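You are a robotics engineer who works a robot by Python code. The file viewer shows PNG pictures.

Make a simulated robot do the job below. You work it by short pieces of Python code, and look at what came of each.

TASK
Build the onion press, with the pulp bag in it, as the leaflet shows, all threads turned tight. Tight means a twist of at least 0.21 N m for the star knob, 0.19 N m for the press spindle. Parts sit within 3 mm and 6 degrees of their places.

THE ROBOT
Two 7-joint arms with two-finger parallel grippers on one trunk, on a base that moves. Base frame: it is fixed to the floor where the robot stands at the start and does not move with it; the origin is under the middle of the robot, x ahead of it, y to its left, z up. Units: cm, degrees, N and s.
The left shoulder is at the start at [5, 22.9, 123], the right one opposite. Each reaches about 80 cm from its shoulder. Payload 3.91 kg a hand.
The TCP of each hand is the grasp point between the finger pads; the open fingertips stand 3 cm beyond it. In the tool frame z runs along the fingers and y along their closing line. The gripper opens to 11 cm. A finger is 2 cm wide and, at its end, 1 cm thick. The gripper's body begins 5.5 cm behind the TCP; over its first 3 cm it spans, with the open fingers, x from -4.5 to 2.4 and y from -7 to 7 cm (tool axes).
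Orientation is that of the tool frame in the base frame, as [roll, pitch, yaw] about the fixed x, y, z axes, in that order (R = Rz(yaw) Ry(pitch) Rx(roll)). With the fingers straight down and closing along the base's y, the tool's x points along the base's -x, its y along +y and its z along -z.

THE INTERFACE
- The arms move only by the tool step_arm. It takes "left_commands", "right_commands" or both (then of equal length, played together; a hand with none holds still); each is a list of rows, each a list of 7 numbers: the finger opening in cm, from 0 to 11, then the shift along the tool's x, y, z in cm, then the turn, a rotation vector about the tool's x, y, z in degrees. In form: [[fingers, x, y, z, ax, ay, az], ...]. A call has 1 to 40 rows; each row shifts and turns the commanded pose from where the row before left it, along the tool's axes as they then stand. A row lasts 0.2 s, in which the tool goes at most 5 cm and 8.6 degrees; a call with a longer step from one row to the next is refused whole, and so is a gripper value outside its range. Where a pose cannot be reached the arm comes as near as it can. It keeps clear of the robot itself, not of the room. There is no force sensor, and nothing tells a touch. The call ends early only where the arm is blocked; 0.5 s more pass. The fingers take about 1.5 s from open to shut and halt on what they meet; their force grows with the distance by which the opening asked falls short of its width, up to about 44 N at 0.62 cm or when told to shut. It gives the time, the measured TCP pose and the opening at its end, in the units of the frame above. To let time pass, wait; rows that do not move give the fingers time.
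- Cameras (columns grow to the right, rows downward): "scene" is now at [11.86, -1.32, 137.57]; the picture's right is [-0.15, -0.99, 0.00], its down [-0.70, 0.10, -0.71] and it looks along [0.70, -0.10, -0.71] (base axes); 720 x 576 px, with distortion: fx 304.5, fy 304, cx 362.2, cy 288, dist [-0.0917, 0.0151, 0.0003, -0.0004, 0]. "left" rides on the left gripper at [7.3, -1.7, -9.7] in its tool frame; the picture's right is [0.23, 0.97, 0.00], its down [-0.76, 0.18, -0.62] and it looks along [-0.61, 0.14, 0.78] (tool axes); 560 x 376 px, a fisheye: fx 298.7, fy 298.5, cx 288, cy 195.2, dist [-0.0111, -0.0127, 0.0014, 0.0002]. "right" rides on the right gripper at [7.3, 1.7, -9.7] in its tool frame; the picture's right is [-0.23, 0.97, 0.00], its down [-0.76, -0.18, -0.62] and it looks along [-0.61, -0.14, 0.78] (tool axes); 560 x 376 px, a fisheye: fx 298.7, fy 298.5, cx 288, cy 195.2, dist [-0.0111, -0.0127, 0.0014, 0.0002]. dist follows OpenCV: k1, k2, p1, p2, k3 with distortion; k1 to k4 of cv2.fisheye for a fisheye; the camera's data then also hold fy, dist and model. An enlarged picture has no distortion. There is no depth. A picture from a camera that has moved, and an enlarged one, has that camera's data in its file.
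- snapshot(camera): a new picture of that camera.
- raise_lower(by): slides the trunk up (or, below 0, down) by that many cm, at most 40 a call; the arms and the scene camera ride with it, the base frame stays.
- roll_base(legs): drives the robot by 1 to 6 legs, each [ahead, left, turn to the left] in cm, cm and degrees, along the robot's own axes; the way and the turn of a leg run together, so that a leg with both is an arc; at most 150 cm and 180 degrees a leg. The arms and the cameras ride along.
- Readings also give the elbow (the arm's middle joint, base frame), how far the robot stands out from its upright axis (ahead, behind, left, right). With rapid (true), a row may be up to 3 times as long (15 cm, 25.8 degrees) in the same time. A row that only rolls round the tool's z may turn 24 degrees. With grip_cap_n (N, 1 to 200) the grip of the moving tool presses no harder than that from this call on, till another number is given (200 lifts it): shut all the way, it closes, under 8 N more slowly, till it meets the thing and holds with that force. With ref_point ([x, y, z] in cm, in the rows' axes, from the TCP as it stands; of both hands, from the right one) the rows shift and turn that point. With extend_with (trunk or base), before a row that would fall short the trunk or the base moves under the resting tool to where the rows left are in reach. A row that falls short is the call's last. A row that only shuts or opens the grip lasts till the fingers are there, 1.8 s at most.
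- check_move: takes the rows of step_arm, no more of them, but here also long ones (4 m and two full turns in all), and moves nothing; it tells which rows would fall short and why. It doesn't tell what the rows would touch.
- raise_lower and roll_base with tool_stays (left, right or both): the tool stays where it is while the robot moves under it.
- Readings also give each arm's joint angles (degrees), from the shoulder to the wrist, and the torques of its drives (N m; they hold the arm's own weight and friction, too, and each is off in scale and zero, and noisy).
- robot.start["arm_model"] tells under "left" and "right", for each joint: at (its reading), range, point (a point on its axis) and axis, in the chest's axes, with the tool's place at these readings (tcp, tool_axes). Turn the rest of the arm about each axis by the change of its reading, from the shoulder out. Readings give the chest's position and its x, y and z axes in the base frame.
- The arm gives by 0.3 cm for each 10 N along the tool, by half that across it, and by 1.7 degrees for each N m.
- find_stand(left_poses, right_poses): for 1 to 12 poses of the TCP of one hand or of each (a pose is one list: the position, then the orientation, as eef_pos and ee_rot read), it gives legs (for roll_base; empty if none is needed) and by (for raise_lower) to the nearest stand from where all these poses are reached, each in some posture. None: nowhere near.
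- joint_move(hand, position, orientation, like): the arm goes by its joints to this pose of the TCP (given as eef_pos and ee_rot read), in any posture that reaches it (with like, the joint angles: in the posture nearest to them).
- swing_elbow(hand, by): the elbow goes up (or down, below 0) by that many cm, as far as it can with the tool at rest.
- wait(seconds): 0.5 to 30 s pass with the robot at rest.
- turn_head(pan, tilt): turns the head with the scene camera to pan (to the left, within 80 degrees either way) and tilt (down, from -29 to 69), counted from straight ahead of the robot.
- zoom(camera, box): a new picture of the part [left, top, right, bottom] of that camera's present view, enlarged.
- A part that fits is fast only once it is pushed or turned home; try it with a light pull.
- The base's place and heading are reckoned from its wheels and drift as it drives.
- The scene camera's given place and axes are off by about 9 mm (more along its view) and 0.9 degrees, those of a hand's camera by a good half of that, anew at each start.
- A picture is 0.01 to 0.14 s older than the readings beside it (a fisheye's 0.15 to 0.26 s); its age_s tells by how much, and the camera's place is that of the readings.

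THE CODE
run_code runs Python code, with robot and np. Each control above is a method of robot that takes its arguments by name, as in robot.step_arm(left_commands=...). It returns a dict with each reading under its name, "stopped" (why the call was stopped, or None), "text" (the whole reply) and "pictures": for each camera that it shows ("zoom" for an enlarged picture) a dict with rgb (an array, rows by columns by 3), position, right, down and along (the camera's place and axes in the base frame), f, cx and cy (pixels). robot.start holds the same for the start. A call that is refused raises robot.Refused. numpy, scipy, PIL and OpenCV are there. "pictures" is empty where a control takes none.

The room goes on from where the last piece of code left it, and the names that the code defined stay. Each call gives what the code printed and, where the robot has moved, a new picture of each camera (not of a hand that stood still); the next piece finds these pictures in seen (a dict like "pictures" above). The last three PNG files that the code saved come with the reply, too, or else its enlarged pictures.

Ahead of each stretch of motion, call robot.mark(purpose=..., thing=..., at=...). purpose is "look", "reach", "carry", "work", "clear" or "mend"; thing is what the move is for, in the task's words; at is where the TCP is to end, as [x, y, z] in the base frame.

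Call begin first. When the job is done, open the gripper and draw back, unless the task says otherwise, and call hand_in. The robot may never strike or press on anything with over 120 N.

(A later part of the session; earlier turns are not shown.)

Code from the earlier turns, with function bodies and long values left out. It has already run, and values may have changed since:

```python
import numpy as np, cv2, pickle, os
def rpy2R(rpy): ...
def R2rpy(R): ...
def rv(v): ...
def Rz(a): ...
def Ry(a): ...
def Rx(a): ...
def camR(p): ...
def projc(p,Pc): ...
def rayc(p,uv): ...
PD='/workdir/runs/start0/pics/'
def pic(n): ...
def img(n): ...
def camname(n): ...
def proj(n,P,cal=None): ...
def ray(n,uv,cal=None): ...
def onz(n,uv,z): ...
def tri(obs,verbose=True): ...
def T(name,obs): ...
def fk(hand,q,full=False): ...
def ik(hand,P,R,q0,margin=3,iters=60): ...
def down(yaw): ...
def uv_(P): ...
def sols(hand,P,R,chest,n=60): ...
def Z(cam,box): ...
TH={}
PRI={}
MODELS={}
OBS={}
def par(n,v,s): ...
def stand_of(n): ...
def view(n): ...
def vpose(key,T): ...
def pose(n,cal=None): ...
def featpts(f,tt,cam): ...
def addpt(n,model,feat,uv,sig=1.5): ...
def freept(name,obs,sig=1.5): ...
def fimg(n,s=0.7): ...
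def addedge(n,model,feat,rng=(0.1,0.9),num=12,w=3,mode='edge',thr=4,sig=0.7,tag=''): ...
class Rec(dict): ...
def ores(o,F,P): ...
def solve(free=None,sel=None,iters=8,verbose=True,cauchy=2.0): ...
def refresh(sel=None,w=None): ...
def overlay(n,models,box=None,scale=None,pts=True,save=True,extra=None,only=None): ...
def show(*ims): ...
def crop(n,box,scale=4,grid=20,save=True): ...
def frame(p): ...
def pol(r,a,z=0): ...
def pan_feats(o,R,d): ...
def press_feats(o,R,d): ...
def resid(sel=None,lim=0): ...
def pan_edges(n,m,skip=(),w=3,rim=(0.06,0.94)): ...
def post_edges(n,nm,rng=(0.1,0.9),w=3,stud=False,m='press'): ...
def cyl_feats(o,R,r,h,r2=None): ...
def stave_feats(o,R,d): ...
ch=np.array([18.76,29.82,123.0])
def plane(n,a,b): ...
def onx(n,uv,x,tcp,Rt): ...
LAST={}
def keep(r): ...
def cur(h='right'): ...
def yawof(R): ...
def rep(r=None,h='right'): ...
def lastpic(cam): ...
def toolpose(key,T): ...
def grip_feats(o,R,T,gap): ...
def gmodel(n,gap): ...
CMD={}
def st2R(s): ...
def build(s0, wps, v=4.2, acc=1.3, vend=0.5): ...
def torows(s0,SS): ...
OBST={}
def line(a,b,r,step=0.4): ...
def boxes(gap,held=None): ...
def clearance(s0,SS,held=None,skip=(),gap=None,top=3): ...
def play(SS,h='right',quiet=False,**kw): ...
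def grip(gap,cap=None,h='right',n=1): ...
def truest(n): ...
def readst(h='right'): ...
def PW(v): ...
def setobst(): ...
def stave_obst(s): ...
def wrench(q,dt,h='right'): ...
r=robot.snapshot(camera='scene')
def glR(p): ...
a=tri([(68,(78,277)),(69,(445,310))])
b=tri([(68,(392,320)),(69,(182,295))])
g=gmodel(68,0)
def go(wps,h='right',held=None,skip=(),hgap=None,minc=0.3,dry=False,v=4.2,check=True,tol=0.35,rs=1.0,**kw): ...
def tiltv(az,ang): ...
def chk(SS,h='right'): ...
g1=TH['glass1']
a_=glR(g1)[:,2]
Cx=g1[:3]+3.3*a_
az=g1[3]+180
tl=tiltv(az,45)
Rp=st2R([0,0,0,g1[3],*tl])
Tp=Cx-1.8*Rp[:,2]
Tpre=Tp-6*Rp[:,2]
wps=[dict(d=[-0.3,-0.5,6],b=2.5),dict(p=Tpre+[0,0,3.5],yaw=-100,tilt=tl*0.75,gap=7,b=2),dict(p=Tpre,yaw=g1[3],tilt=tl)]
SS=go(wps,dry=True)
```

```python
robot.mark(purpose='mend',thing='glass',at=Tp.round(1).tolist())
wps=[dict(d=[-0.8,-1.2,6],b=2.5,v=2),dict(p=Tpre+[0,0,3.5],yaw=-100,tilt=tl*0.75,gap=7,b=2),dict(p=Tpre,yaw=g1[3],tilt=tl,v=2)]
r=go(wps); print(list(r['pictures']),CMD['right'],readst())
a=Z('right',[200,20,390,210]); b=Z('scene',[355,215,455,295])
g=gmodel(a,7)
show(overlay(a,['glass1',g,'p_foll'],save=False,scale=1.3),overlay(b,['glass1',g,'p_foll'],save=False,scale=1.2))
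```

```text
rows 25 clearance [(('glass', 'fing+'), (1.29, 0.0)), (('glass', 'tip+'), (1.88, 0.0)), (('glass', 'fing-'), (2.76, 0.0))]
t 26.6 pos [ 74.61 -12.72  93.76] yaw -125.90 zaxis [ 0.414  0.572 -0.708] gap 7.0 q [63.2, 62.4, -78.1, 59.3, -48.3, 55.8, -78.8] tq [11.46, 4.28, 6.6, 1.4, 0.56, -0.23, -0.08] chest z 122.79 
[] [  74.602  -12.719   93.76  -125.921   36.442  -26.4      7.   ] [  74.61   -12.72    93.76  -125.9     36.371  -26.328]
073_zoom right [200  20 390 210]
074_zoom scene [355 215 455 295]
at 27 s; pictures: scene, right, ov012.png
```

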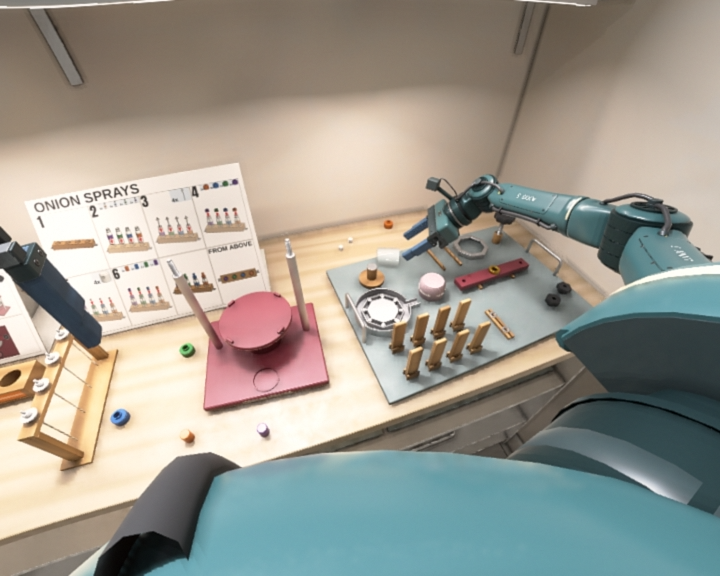

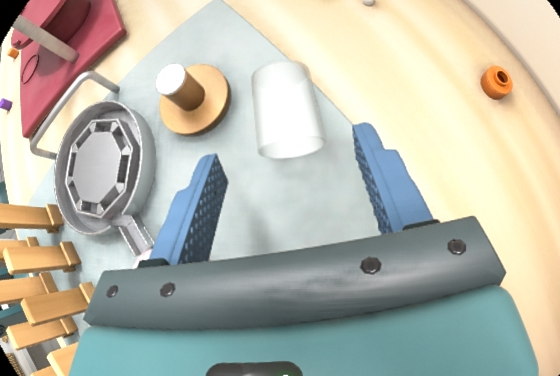

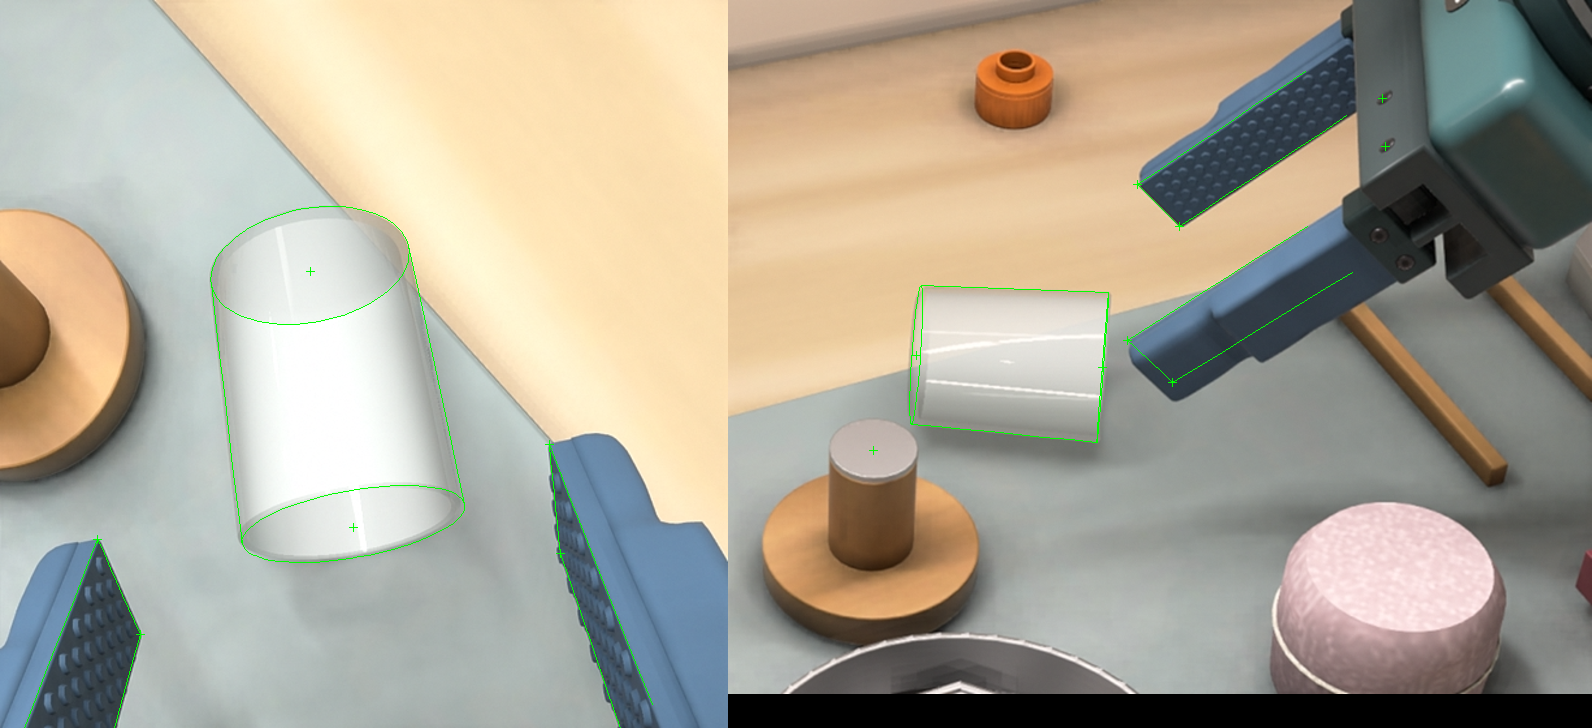

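```python
c=Z('right',[45,90,175,260]); d=Z('right',[0,0,135,140])
for s in ('sa','sb'): addedge(a,'glass1',s,(0.15,0.9),10,4,'edge',2)
addedge(a,'glass1','top',(0.85,1.15),10,4,'edge',2)
addpt(b,g,'np',(342,154),1.5); addpt(b,g,'fp',(377,189),1.5); addpt(b,g,'am',(549,121.5),1.5); addpt(b,g,'bm',(547.5,81),1.5); addpt(b,'p_foll','p',(121.5,375),1.5)
pan_edges(c,'pan0',w=5); post_edges(d,'R',(0.05,0.4),w=5)
def post_check(): pass
solve(verbose=False); refresh(lambda k:k[0] in(c,d),3); solve(verbose=lambda k:k[:2] in('m_','pa','pr') or k=='glass1')
print(truest(a),CMD['right'])
show(overlay(c,['pan0'],save=False,scale=1.3),overlay(d,['press'],save=False,scale=1.3))
g1=TH['glass1']; Cx=g1[:3]+3.3*glR(g1)[:,2]; Tp=Cx-1.8*Rp[:,2]; off=CMD['right'][:3]-truest(a)[:3]; print(Tp,off)
r=go([dict(p=Tp+off,v=1.0)])
```

```text
076_zoom right [ 45  90 175 260]
077_zoom right [  0   0 135 140]
n 1608 median |res| px 0.29
  m_scene [-0.44   0.165 -0.503  0.189  0.388  0.315] +- [0.05 0.06 0.08 0.05 0.06 0.06]
  m_left [ 0.105 -0.144 -0.179  0.324 -0.367  0.197] +- [0.09 0.1  0.09 0.1  0.1  0.09]
  m_right [ 0.088  0.132 -0.716  0.046 -0.189 -0.135] +- [0.01 0.04 0.06 0.06 0.05 0.05]
  pan_d [ 4.29   3.118  5.89   0.526 -1.3    6.05   4.216  0.061] +- [0.01 0.   0.01 0.01 1.   1.   0.   0.  ]
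  pan0 [ 64.065   2.295  87.806 -96.943] +- [0.03 0.03 0.06 0.12]
  press_d [ 9.595  2.3    2.5    0.388  6.786  6.831  0.7    6.346  0.507  8.802 20.041 22.89   0.74   0.3   12.58   7.003 11.001] +- [0.08 1.   1.   0.12 0.01 0.09 0.5  0.04 0.04 0.01 0.12 0.11 0.   0.2  0.06 0.17 0.05]
  press [ 70.011  26.876  86.478 -13.484] +- [0.05 0.04 0.12 0.11]
  glass1 [  79.765   -5.557   88.258 -126.188   -1.577] +- [0.06 0.07 0.07 0.19 0.27]
[  74.518  -12.697   93.8   -125.796   36.216  -26.361] [  74.602  -12.719   93.76  -125.921   36.442  -26.4      7.   ]
[77.07  -9.25  89.622] [ 0.084 -0.023 -0.04 ]
rows 7 clearance [(('folld', 'tip-'), (0.92, 7.0)), (('bag', 'body'), (1.27, 7.0)), (('glass', 'tip-'), (1.29, 7.0))]
t 28.4 pos [77.16 -9.35 89.5 ] yaw -125.80 zaxis [ 0.416  0.571 -0.708] gap 7.0 q [61.2, 53.4, -79.5, 51.3, -47.2, 52.4, -81.8] tq [12.26, 4.2, 6.08, 1.14, 0.61, -0.18, -0.07] chest z 123.11
at 28 s; pictures: scene, right, ov013.png
```

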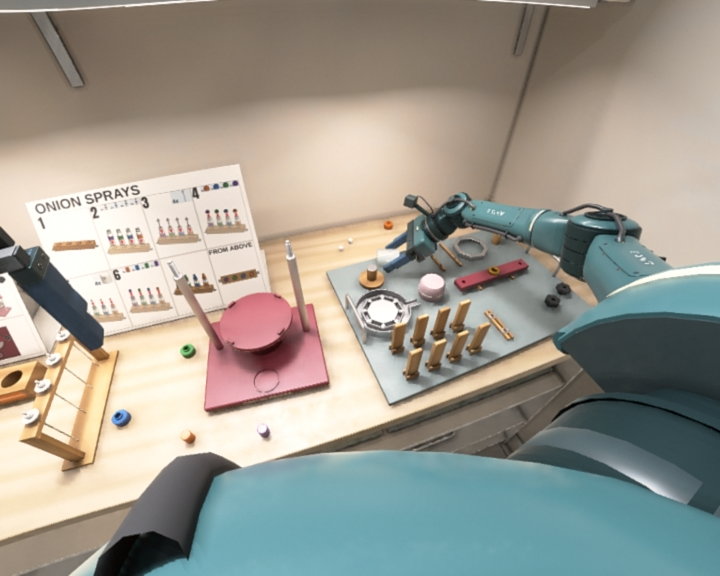

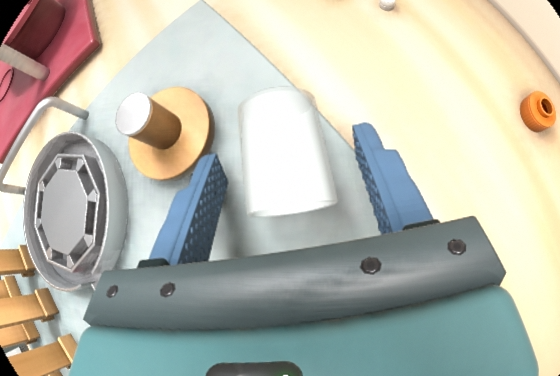

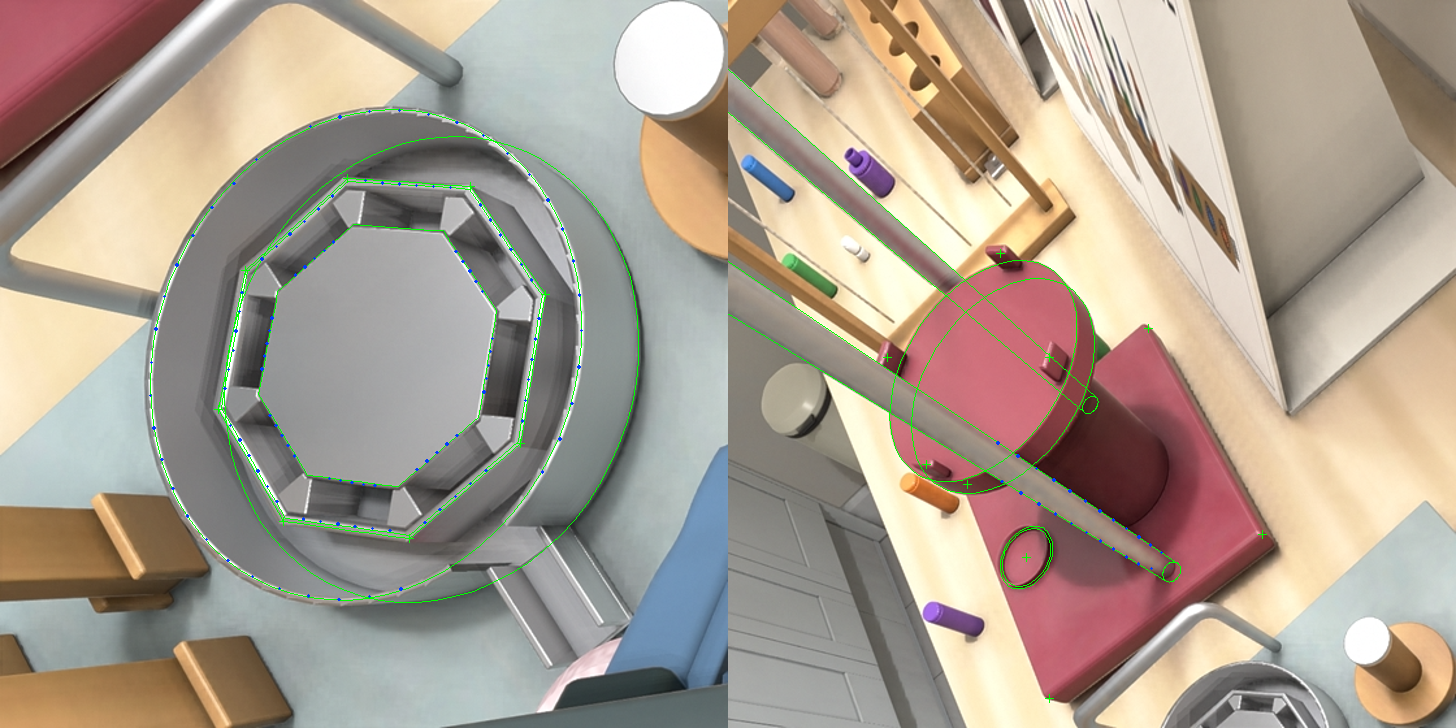

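```python
r=grip(0,cap=20)
assert 3.8<r['right_finger_gap']<4.6
bt=(g1[:3]-Tp)@Rp; at=glR(g1)[:,2]@Rp; print(bt,at)
OBST.pop('glass')
ang=np.degrees(np.arctan2(-at[0],-at[2])); py=TH['press'][3]; tl2=tiltv(py,ang); R2=st2R([0,0,0,py,*tl2]); print(ang,R2@at)
ring=PW([-TH['press_d'][0],0,0]); Tr=ring-R2@bt; print(ring,Tr)
f=pol(1,py)
OBST['base']=np.array([[*PW([x,y,-0.2]),0.2] for x in np.arange(-12.5,-5,1.0) for y in np.arange(-11,11.1,1)])
OBST['panrim']=np.array([[*(TH['pan0'][:3]+pol(5.9,a,0.4)),0.15] for a in range(0,360,6)])
OBST['caps']=np.array([[*TH['p_purple']-[0,0,.5],1.0]])
wps=[dict(d=[-0.5,-0.5,8],b=4,v=2.5),dict(p=[60,6,102],yaw=-50,tilt=(tl*0.3+tl2*0.7),b=8),dict(p=Tr-2.5*f+[0,-2,8],yaw=py,tilt=tl2,b=4),dict(p=Tr-1.2*f+[0,0,2.5],b=1,v=2),dict(p=Tr+[0,0,1.3],v=1)]
held=([-2.5,-2.2,-2.2],[3.9,2.2,5.7])
SS=go(wps,dry=True,held=held,hgap=4.3,skip=[('base','held'),('plat','held')]); chk(SS)
```

```text
t 30.4 pos [77.15 -9.35 89.51] yaw -125.80 zaxis [ 0.416  0.571 -0.708] gap 4.18 q [61.2, 53.4, -79.5, 51.3, -47.2, 52.3, -81.8] tq [12.64, 4.18, 5.82, 1.21, 0.57, -0.25, -0.07] chest z 123.11 
[2.268 0.015 4.197] [-0.687 -0.005 -0.726]
43.42324417046058 [-0.001 -0.005  1.   ]
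[60.681 29.113 86.478] [59.474 29.387 91.085]
rows 26 clearance [(('bag', 'body'), (1.27, 0.0)), (('folld', 'tip-'), (1.88, 0.0)), (('folld', 'held'), (2.0, 0.75))]
every row is in reach
at 30 s; pictures: scene, right
```

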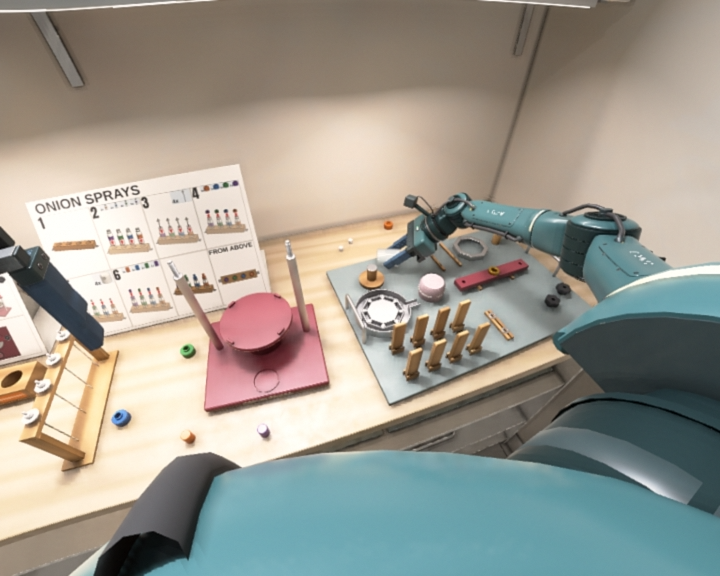

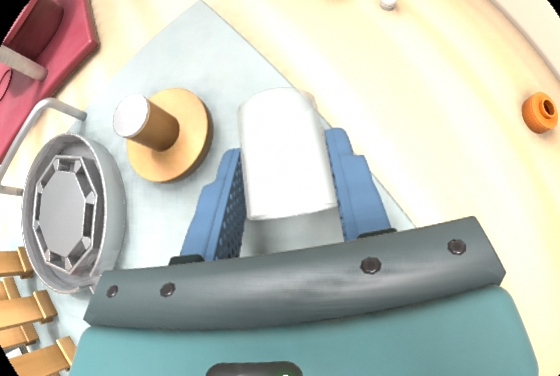

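```python
robot.mark(purpose='carry',thing='glass',at=Tr.round(1).tolist())
wps=[dict(d=[-0.5,-0.5,8],b=4,v=2),dict(p=[60,6,102],yaw=-50,tilt=(tl*0.3+tl2*0.7),b=8),dict(p=Tr-2.5*f+[0,-2,8],yaw=py,tilt=tl2,b=4),dict(p=Tr-1.0*f+[0,0,1.6],v=1.5)]
r=go(wps,held=held,hgap=4.3,skip=[('base','held'),('plat','held')],v=3.6)
a=Z('right',[190,10,400,230]); b=Z('scene',[215,320,325,420]); k=view(a)
par('h_glass',[*bt,0,0],[.3,.1,.3,3,1]); at0=at.copy()
def heldglass(T,k):
    p,R=toolpose(k,T); h=T['h_glass']; z=R@rv([h[4],h[3],0])@at0; x=np.cross(R[:,1],z); x/=np.linalg.norm(x)
    return p+R@h[:3],np.c_[x,np.cross(z,x),z]
MODELS['hg1']=lambda T,k=k:cyl_feats(*heldglass(T,k),*T['gl_d'])
g=gmodel(a,4.18)
show(overlay(a,['hg1','press'],save=False,scale=1.4),overlay(b,['hg1',g,'press'],save=False,scale=1.3))
```

```text
rows 27 clearance [(('bag', 'body'), (1.27, 0.0)), (('folld', 'tip-'), (1.88, 0.0)), (('folld', 'held'), (2.0, 0.75))]
t 36.3 pos [58.57 29.67 92.56] yaw -13.80 zaxis [ 0.668 -0.159 -0.727] gap 4.13 q [83.7, 3.9, -117.2, 111.3, -141.1, 95.0, -48.4] tq [11.19, -0.86, 6.08, 1.35, -0.58, 0.32, -0.07] chest z 123.03 
084_zoom right [190  10 400 230]
085_zoom scene [215 320 325 420]
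at 36 s; pictures: scene, right, ov014.png
```

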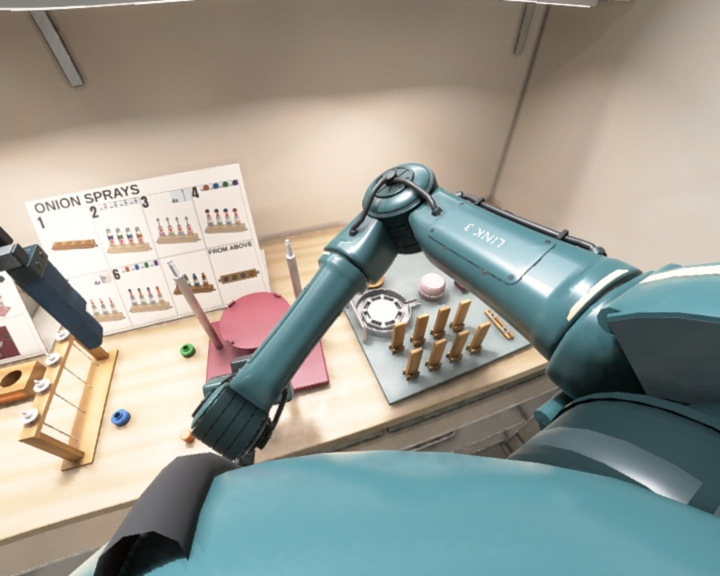

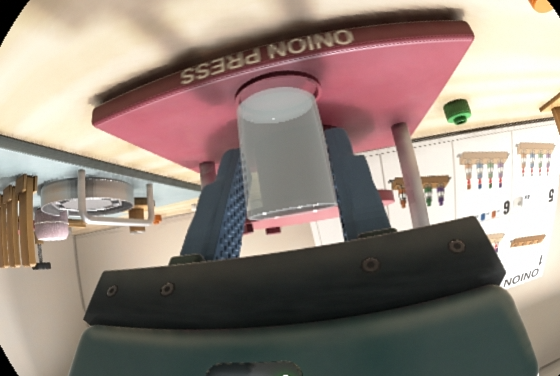

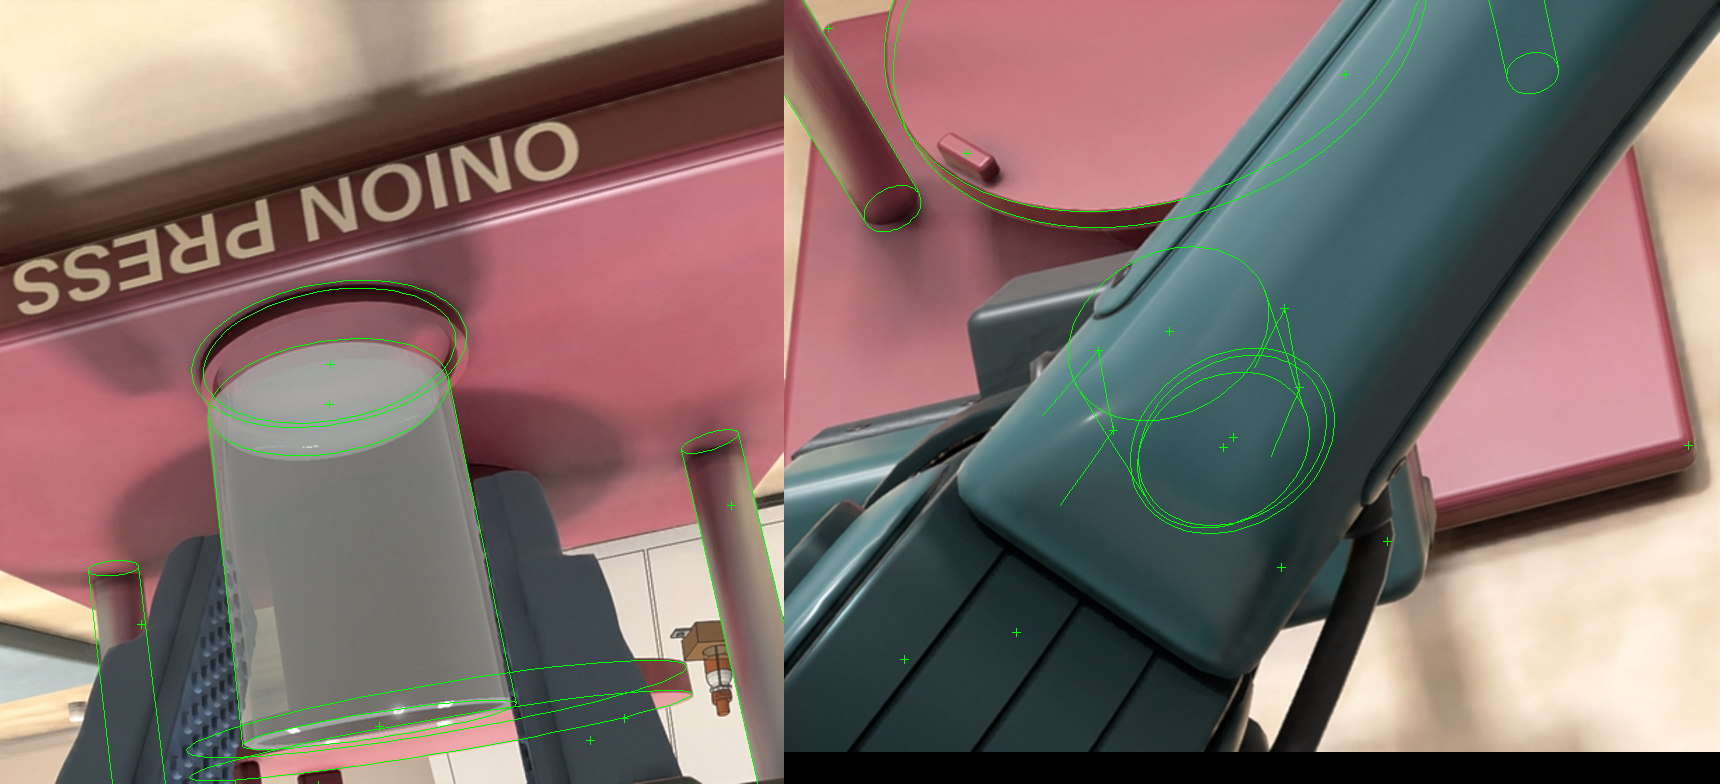

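```python
c=Z('right',[228,55,330,135]); d=Z('right',[70,0,490,260]); e=Z('right',[30,150,170,250])
post_edges(a,'L',(0.03,0.3),w=4); post_edges(a,'R',(0.03,0.12),w=4)
addedge(a,'press','platb',(0.33,0.42),8,4); 
for s in ('sa','sb'): addedge(a,'hg1',s,(0.05,0.3) ,6,4,'edge',2)
pan_edges(e,'pan0',skip=range(8),w=4)
solve(verbose=lambda k:k[:2] in('m_','pr','h_','pa'))
show(overlay(c,['hg1','press'],save=False,scale=1.7,only=lambda s:s in('ringo','ringi','bot')),overlay(e,['pan0'],save=False,scale=1.7,only=lambda s:s in('rim','bot')))
overlay(d,['press'],scale=2)
```

```text
087_zoom right [228  55 330 135]
088_zoom right [ 70   0 490 260]
089_zoom right [ 30 150 170 250]
n 1703 median |res| px 0.28
  m_scene [-0.453  0.132 -0.527  0.196  0.405  0.337] +- [0.05 0.06 0.07 0.05 0.05 0.06]
  m_left [ 0.106 -0.096 -0.208  0.326 -0.384  0.218] +- [0.08 0.09 0.09 0.1  0.1  0.08]
  m_right [ 0.09   0.153 -0.763  0.041 -0.21  -0.111] +- [0.01 0.03 0.05 0.06 0.05 0.05]
  pan_d [ 4.29   3.118  5.89   0.527 -1.3    6.05   4.216  0.061] +- [0.01 0.   0.01 0.01 1.   1.   0.   0.  ]
  pan0 [ 64.07    2.294  87.864 -96.971] +- [0.03 0.03 0.05 0.12]
  press_d [ 9.598  2.3    2.5    0.388  6.785  6.826  0.814  6.346  0.506  8.799 20.033 22.88   0.741  0.3   12.583  6.996 10.998] +- [0.08 1.   1.   0.12 0.01 0.09 0.05 0.04 0.04 0.01 0.12 0.11 0.   0.2  0.06 0.17 0.05]
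  press [ 70.028  26.869  86.54  -13.492] +- [0.04 0.03 0.11 0.1 ]
  h_glass [ 2.373 -0.003  4.123  0.55   0.423] +- [0.18 0.02 0.25 2.15 0.66]
at 36 s; pictures: ov015.png, ov016.png
```

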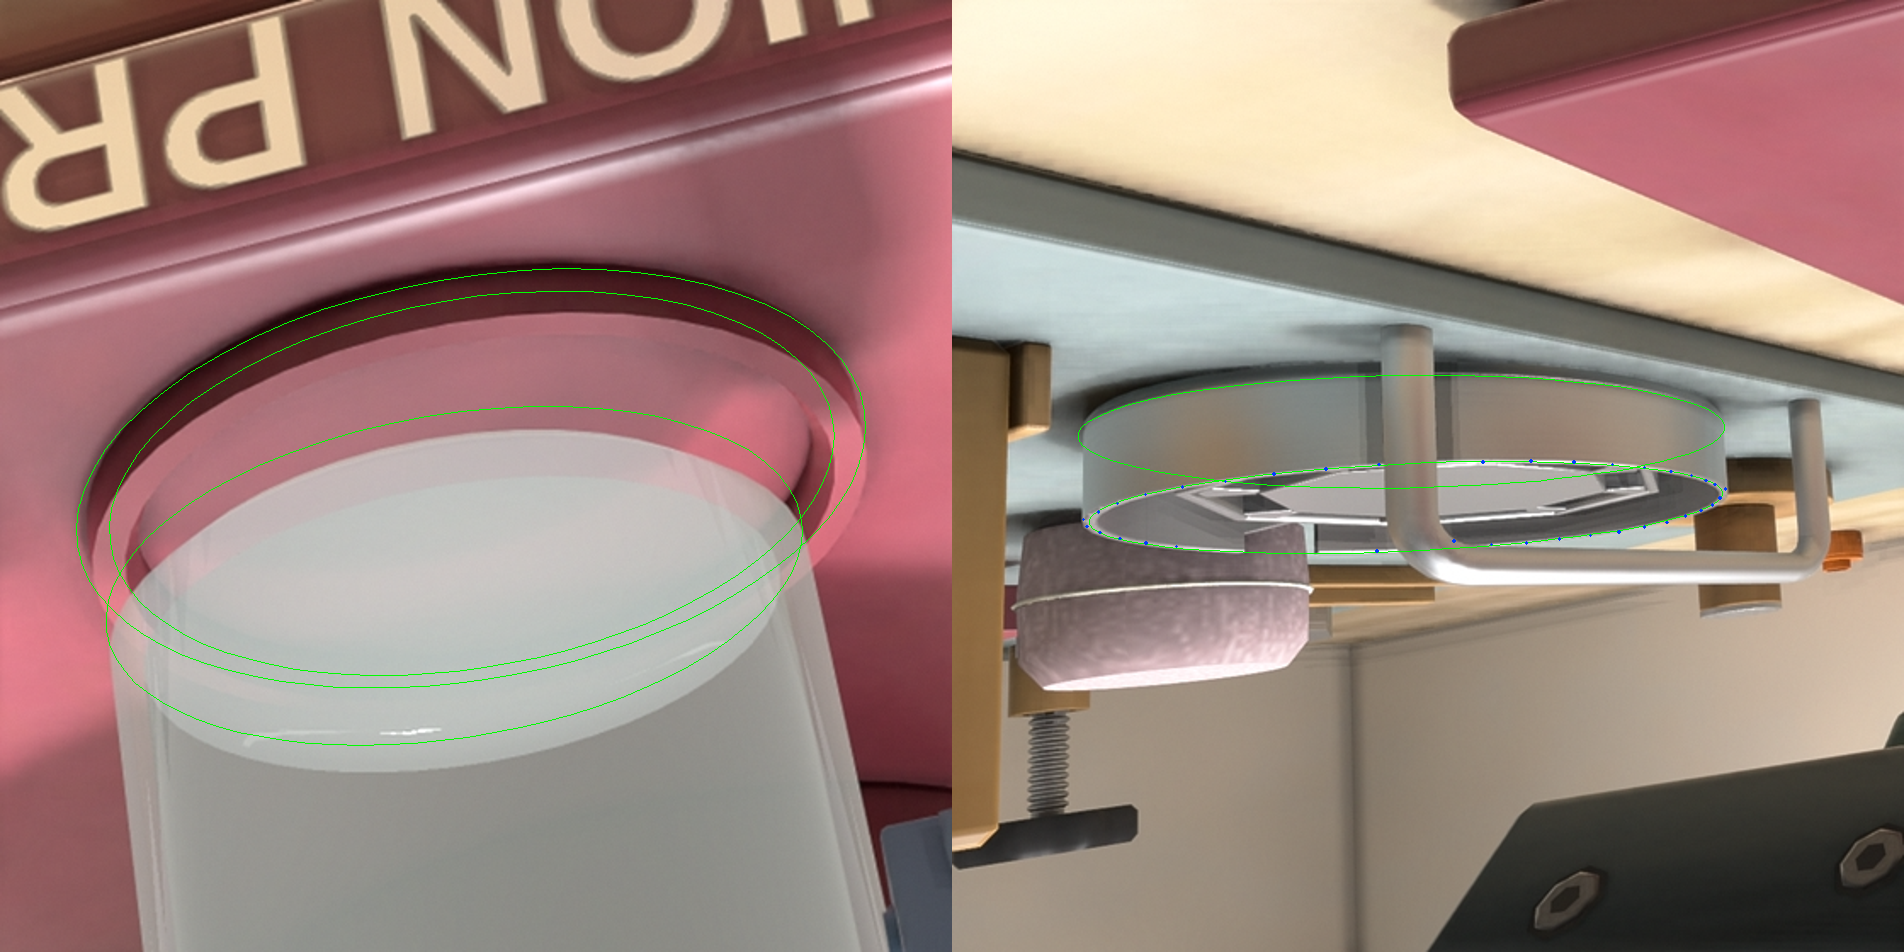

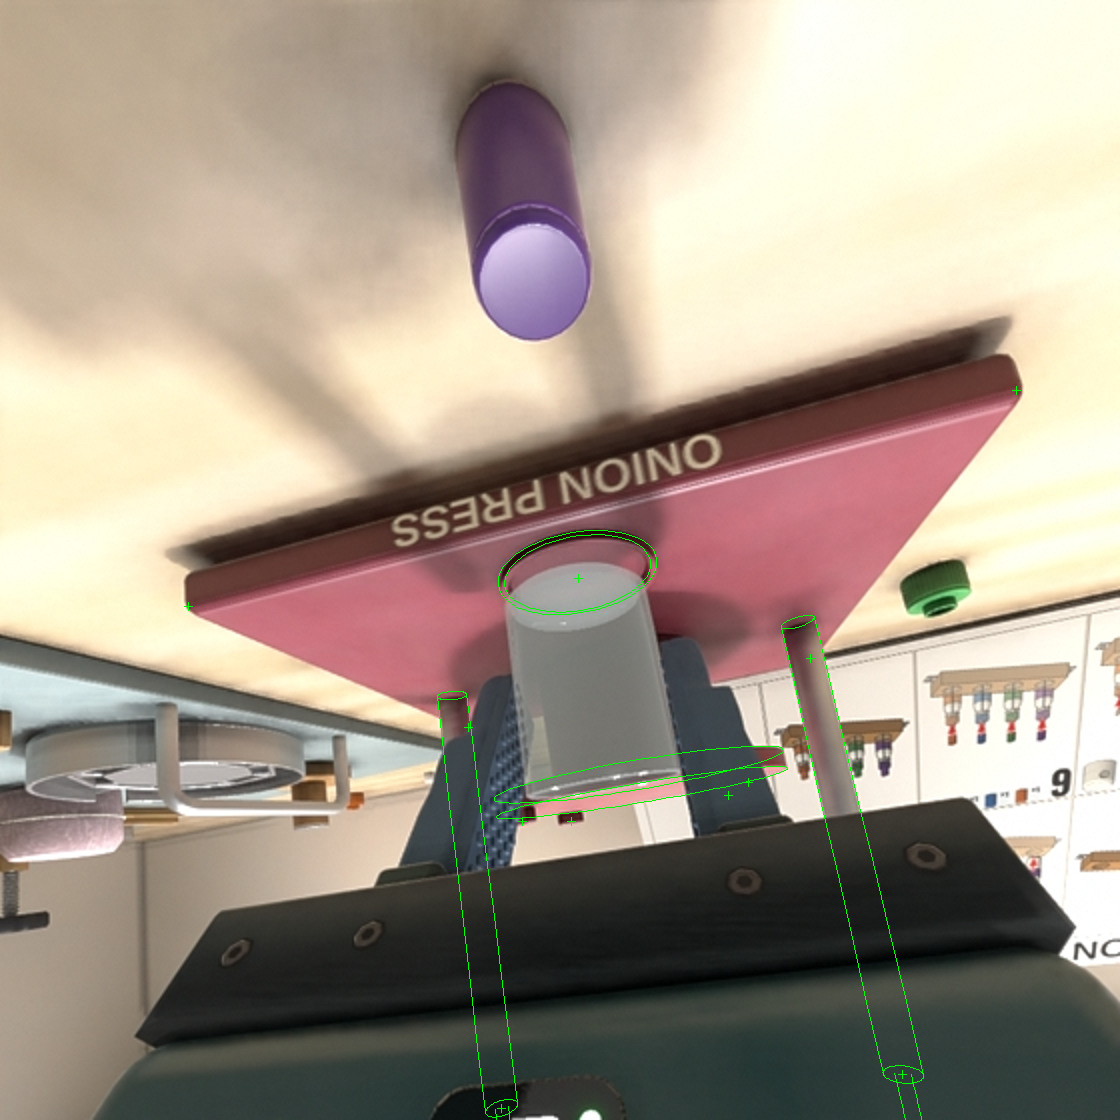

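```python
_pf=press_feats
def press_feats(o,R,d):
    F=_pf(o,R,d); c=o+R@[-d[0],0,0]; F['ringf']=('circ',c,R,d[2]); F['ringif']=('circ',c,R,d[1]); return F
TH['press'][2]+=0.2; TH['press_d'][[5,10,11]]-=0.2; TH['press_d'][3]=0.3; TH['press_d'][2]=2.45; TH['press_d'][1]=2.25
for k_ in list(OBS):
    if k_[1]=='press' and k_[2][:2] in('cF','cB'): OBS[k_]['sig']=8
def azt(n,c):   # t of the side facing the camera
    t,_=pose(n); v=(t-c)@Rz(TH['press'][3]); return np.arctan2(v[1],v[0])/2/np.pi
def ring_edges(w):
    c=PW([-TH['press_d'][0],0,0])
    for n,ww in ((87,w*3),(41,w),(58,w),(34,w),(22,w)):
        t=azt(n,c)
        addedge(n,'press','ringo',(t-.17,t+.17),14,ww,'+',4); addedge(n,'press','ringf',(t-.15,t+.15),12,ww,'-',4)
        if n in(58,34,22): addedge(n,'press','ringi',(t+.5-.15,t+.5+.15),12,ww,'-',2)
    addedge(41,'press','ringi',(0.17,0.33),8,w,'-',3)
ring_edges(4); solve(verbose=False); ring_edges(2)
addedge(87,'hg1','sa',(0.02,0.25),6,5,'edge',1.5); addedge(87,'hg1','sb',(0.02,0.25),6,5,'edge',1.5)
addedge(84,'hg1','top',(0.0,0.95),20,3,'edge',3)
PRI['h_glass'][1][:]=[.06,.05,.06,1,1]
solve(verbose=lambda k:k[:2] in('m_','pr','h_','gl'))
show(overlay(87,['hg1','press'],save=False,scale=1.5,only=lambda s:s in('ringo','ringi','ringf','bot','sa','sb')),overlay(84,['hg1'],box=(100,180,420,560),scale=2.2,save=False))
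o,Rg=heldglass(TH,view(84)); ring=PW([-TH['press_d'][0],0,0]); print(o,Rg[:,2],ring,ring-o)
```

```text
n 1908 median |res| px 0.26
  m_scene [-0.457  0.137 -0.496  0.194  0.407  0.353] +- [0.05 0.05 0.07 0.05 0.05 0.05]
  m_left [ 0.113 -0.138 -0.16   0.308 -0.4    0.185] +- [0.08 0.09 0.08 0.09 0.09 0.08]
  m_right [ 0.093  0.139 -0.731  0.034 -0.212 -0.102] +- [0.01 0.03 0.04 0.05 0.05 0.05]
  press_d [ 9.631  2.254  2.431  0.31   6.784  6.529  0.827  6.347  0.507  8.801 19.725 22.574  0.741  0.3   12.69   6.816 10.955] +- [0.02 0.02 0.01 0.01 0.01 0.03 0.03 0.04 0.04 0.01 0.08 0.06 0.   0.2  0.16 0.47 0.14]
  press [ 70.053  26.865  86.816 -13.552] +- [0.04 0.03 0.04 0.06]
  glass0 [ 74.277 -12.334  86.255] +- [0.04 0.04 0.11]
  glass_d [2.113 5.621 2.131] +- [0.02 0.09 0.01]
  gl_d [2.043 5.517 2.197] +- [0.01 0.05 0.01]
  glass1 [  79.758   -5.59    88.283 -126.236   -1.575] +- [0.04 0.05 0.05 0.19 0.27]
  h_glass [ 2.339 -0.005  4.148  1.147  0.49 ] +- [0.04 0.01 0.05 0.24 0.23]
[59.647 29.305 88.018] [ 0.019 -0.007  1.   ] [60.689 29.122 86.816] [ 1.042 -0.183 -1.203]
at 36 s; pictures: ov017.png
```

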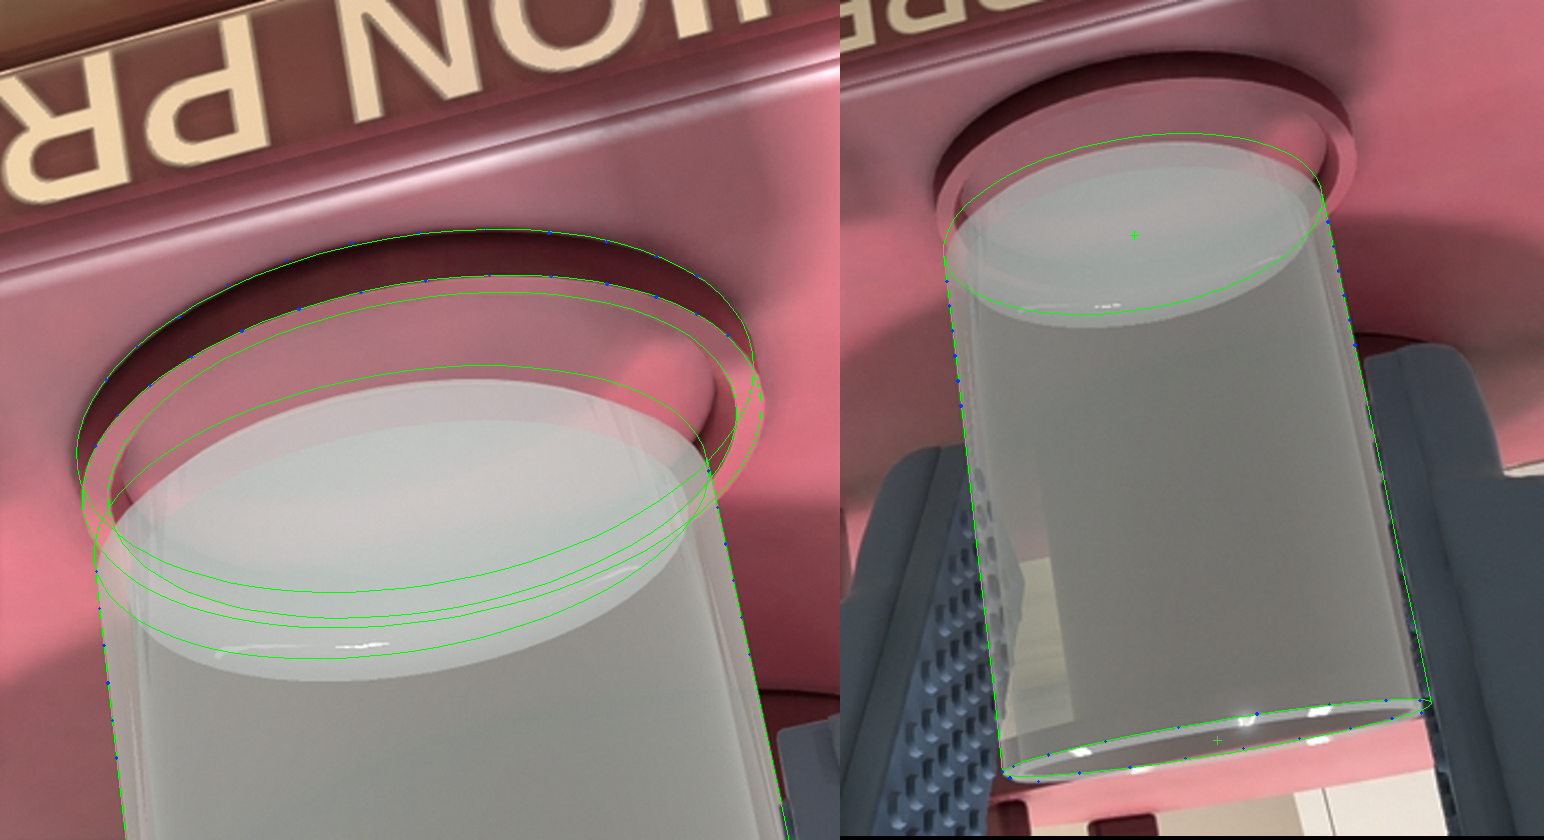

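```python
def load(ref,h='right'):
    w,_=wrench(LAST[h+'_joint angles'],np.array(LAST[h+'_joint torques'])-np.array(ref[h+'_joint torques']),h); return w
ref=dict(LAST); d=ring-o
r=go([dict(d=[d[0],d[1],-0.3],b=0.4,v=0.6),dict(d=[0,0,-0.97],v=0.4)],check=False)
print(load(ref),readst()-CMD['right'][:6])
a=Z('right',[215,45,345,165])
```

```text
t 37.5 pos [59.68 29.41 91.48] yaw -13.70 zaxis [ 0.67  -0.158 -0.725] gap 4.13 q [83.0, 4.3, -118.4, 109.0, -142.5, 92.7, -49.1] tq [9.89, -0.99, 4.82, 1.16, -0.28, -0.06, 0.01] chest z 123.04 
[-0.17  -0.608  4.922  0.112  0.287 -0.009] [ 0.136 -0.028  0.065 -0.216  0.1   -0.104]
091_zoom right [215  45 345 165]
at 38 s; pictures: scene, right, 091_zoom.png
```

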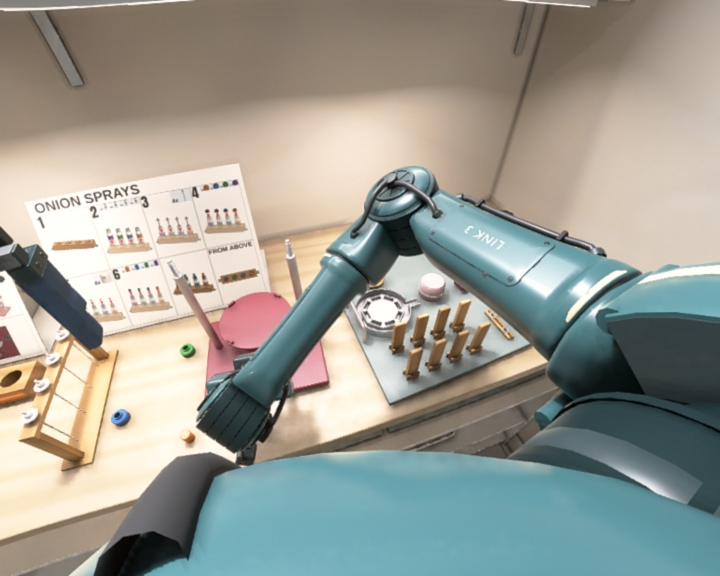

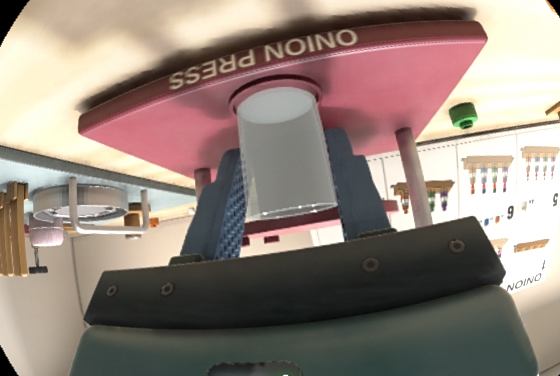

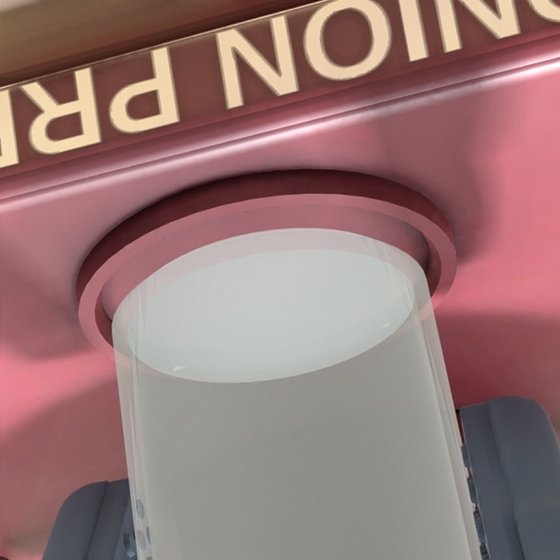

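```python
k=view(a); b=Z('right',[200,50,380,240])
par('h_glass2',TH['h_glass'],[.3,.1,.3,3,1]); par('gl_b',[2.0,0.0],[.2,.1])
def hg2(T,k=k):
    p,R=toolpose(k,T); h=T['h_glass2']; z=R@rv([h[4],h[3],0])@at0; x=np.cross(R[:,1],z); x/=np.linalg.norm(x)
    o=p+R@h[:3]; Rg=np.c_[x,np.cross(z,x),z]; F=cyl_feats(o,Rg,*T['gl_d']); F['b2']=('circ',o+z*T['gl_b'][1],Rg,T['gl_b'][0]); return F
MODELS['hg2']=hg2
t=azt(a,ring)
for w in (10,4):
    addedge(a,'press','ringo',(t-.17,t+.17),14,w,'+',4); addedge(a,'press','ringf',(t-.15,t+.15),12,w,'-',4)
    post_edges(b,'L',(0.03,0.3),w=4)
    for s in ('sa','sb'): addedge(b,'hg2',s,(0.05,0.3) ,6,4,'edge',2); addedge(a,'hg2',s,(0.05,0.3) ,6,6,'edge',2)
    addedge(b,'hg2','top',(0.0,0.95),20,3,'edge',3)
    addedge(a,'hg2','b2',(0.35,0.65),12,w*1.5,'+',4)
    solve(verbose=False)
for k_ in ['h_glass','h_glass2','gl_b','gl_d','press','press_d']: print(k_,TH[k_])
F=hg2(TH); print(F['bc'][1],F['bot'][2][:,2],PW([-TH['press_d'][0],0,0]),truest(a),CMD['right'])
show(overlay(a,['hg2','press'],save=False,scale=1.7,only=lambda s:s in('ringo','ringi','ringf','b2','sa','sb')),overlay(b,['hg2'],save=False,scale=1.7))
```

```text
093_zoom right [200  50 380 240]
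h_glass [ 2.337 -0.007  4.158  1.143  0.496]
h_glass2 [ 2.297 -0.007  4.129  0.095  0.666]
gl_b [ 1.902 -0.015]
gl_d [2.045 5.524 2.198]
press [ 70.06   26.879  86.781 -13.551]
press_d [ 9.633  2.265  2.425  0.305  6.788  6.543  0.837  6.349  0.507  8.805 19.747 22.599  0.742  0.3   12.691  6.829 10.962]
[60.836 29.069 87.113] [-0.004  0.001  1.   ] [60.695 29.136 86.781] [ 59.671  29.344  91.684 -13.856 -10.225 -42.556] [ 59.544  29.438  91.415 -13.484 -10.125 -42.226   0.   ]
at 38 s; pictures: ov018.png
```

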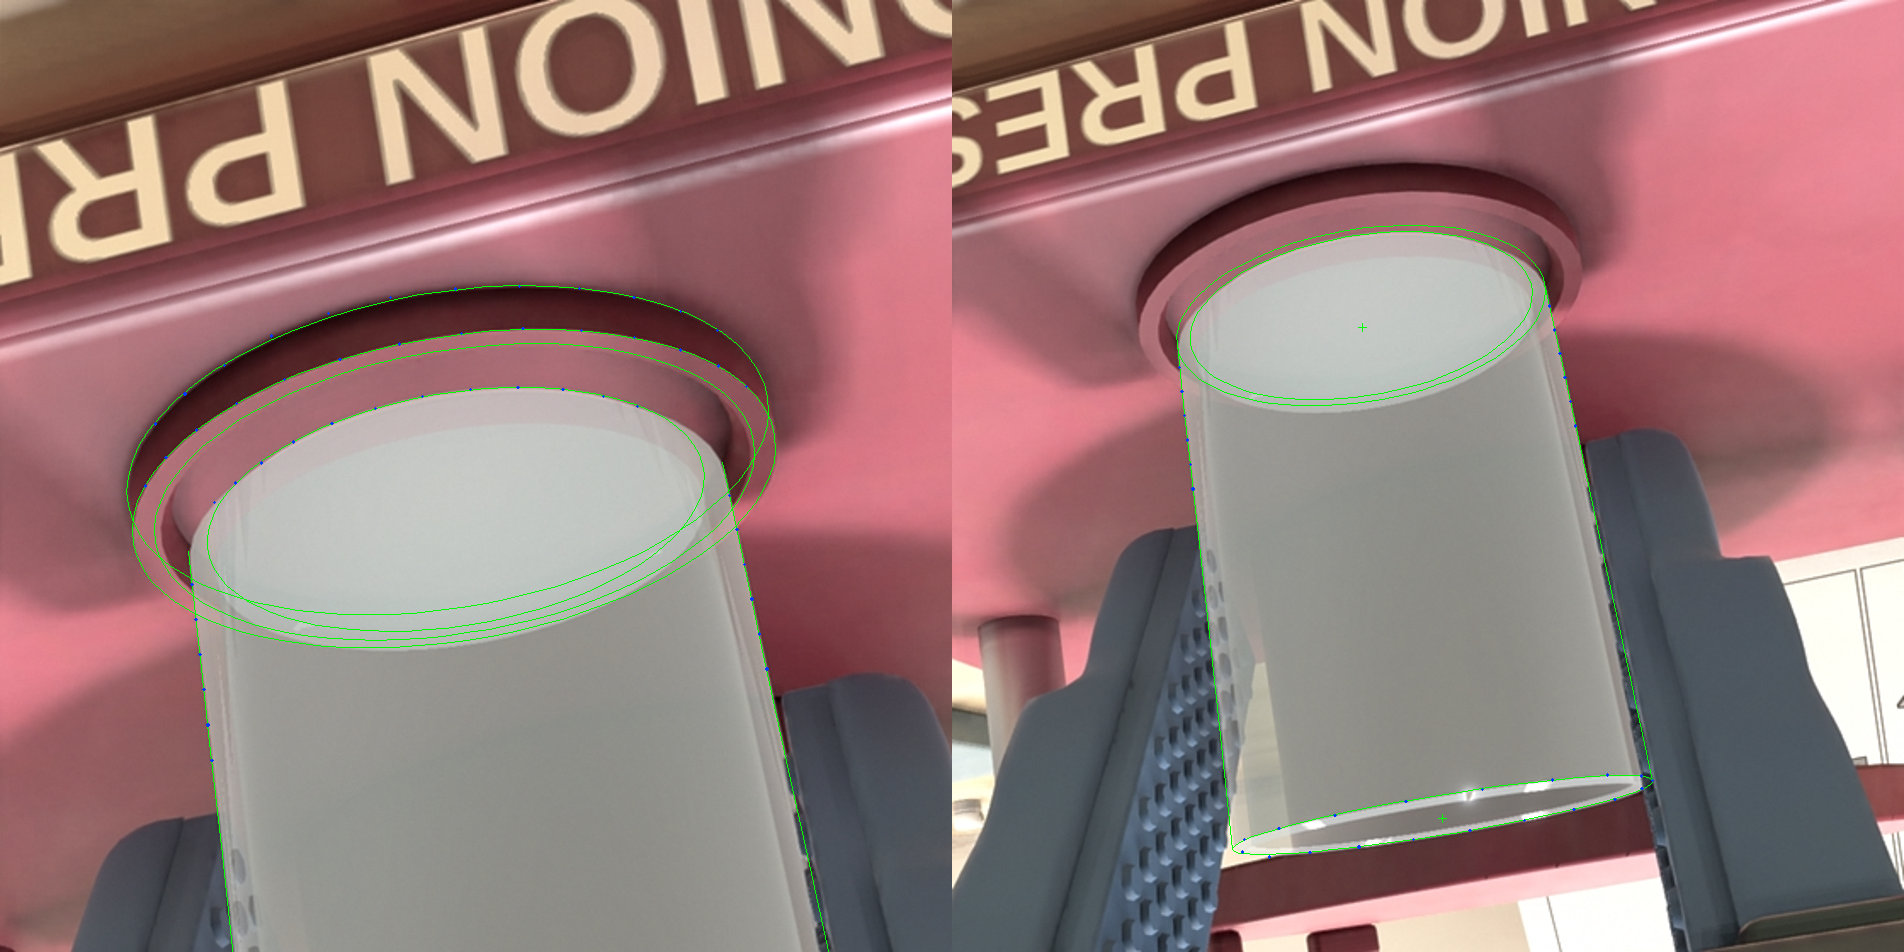

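```python
r=go([dict(d=[-0.05,0.02,0.3],b=0.05,v=0.3),dict(d=[-0.2,0.09,0],b=0.05,v=0.3),dict(d=[0,0,-0.3],v=0.3)],check=False)
print(load(ref),readst()-CMD['right'][:6])
a=Z('right',[215,45,345,165])
```

```text
t 38.4 pos [59.37 29.54 91.39] yaw -13.70 zaxis [ 0.67  -0.156 -0.725] gap 4.13 q [82.9, 4.0, -118.4, 109.2, -142.4, 93.0, -48.8] tq [10.22, -1.05, 5.09, 1.45, -0.26, 0.15, 0.0] chest z 123.04 
[ 0.863 -0.137  3.055  0.14   0.272  0.018] [ 0.076 -0.008 -0.025 -0.216  0.193 -0.126]
095_zoom right [215  45 345 165]
at 38 s; pictures: scene, 095_zoom.png
```

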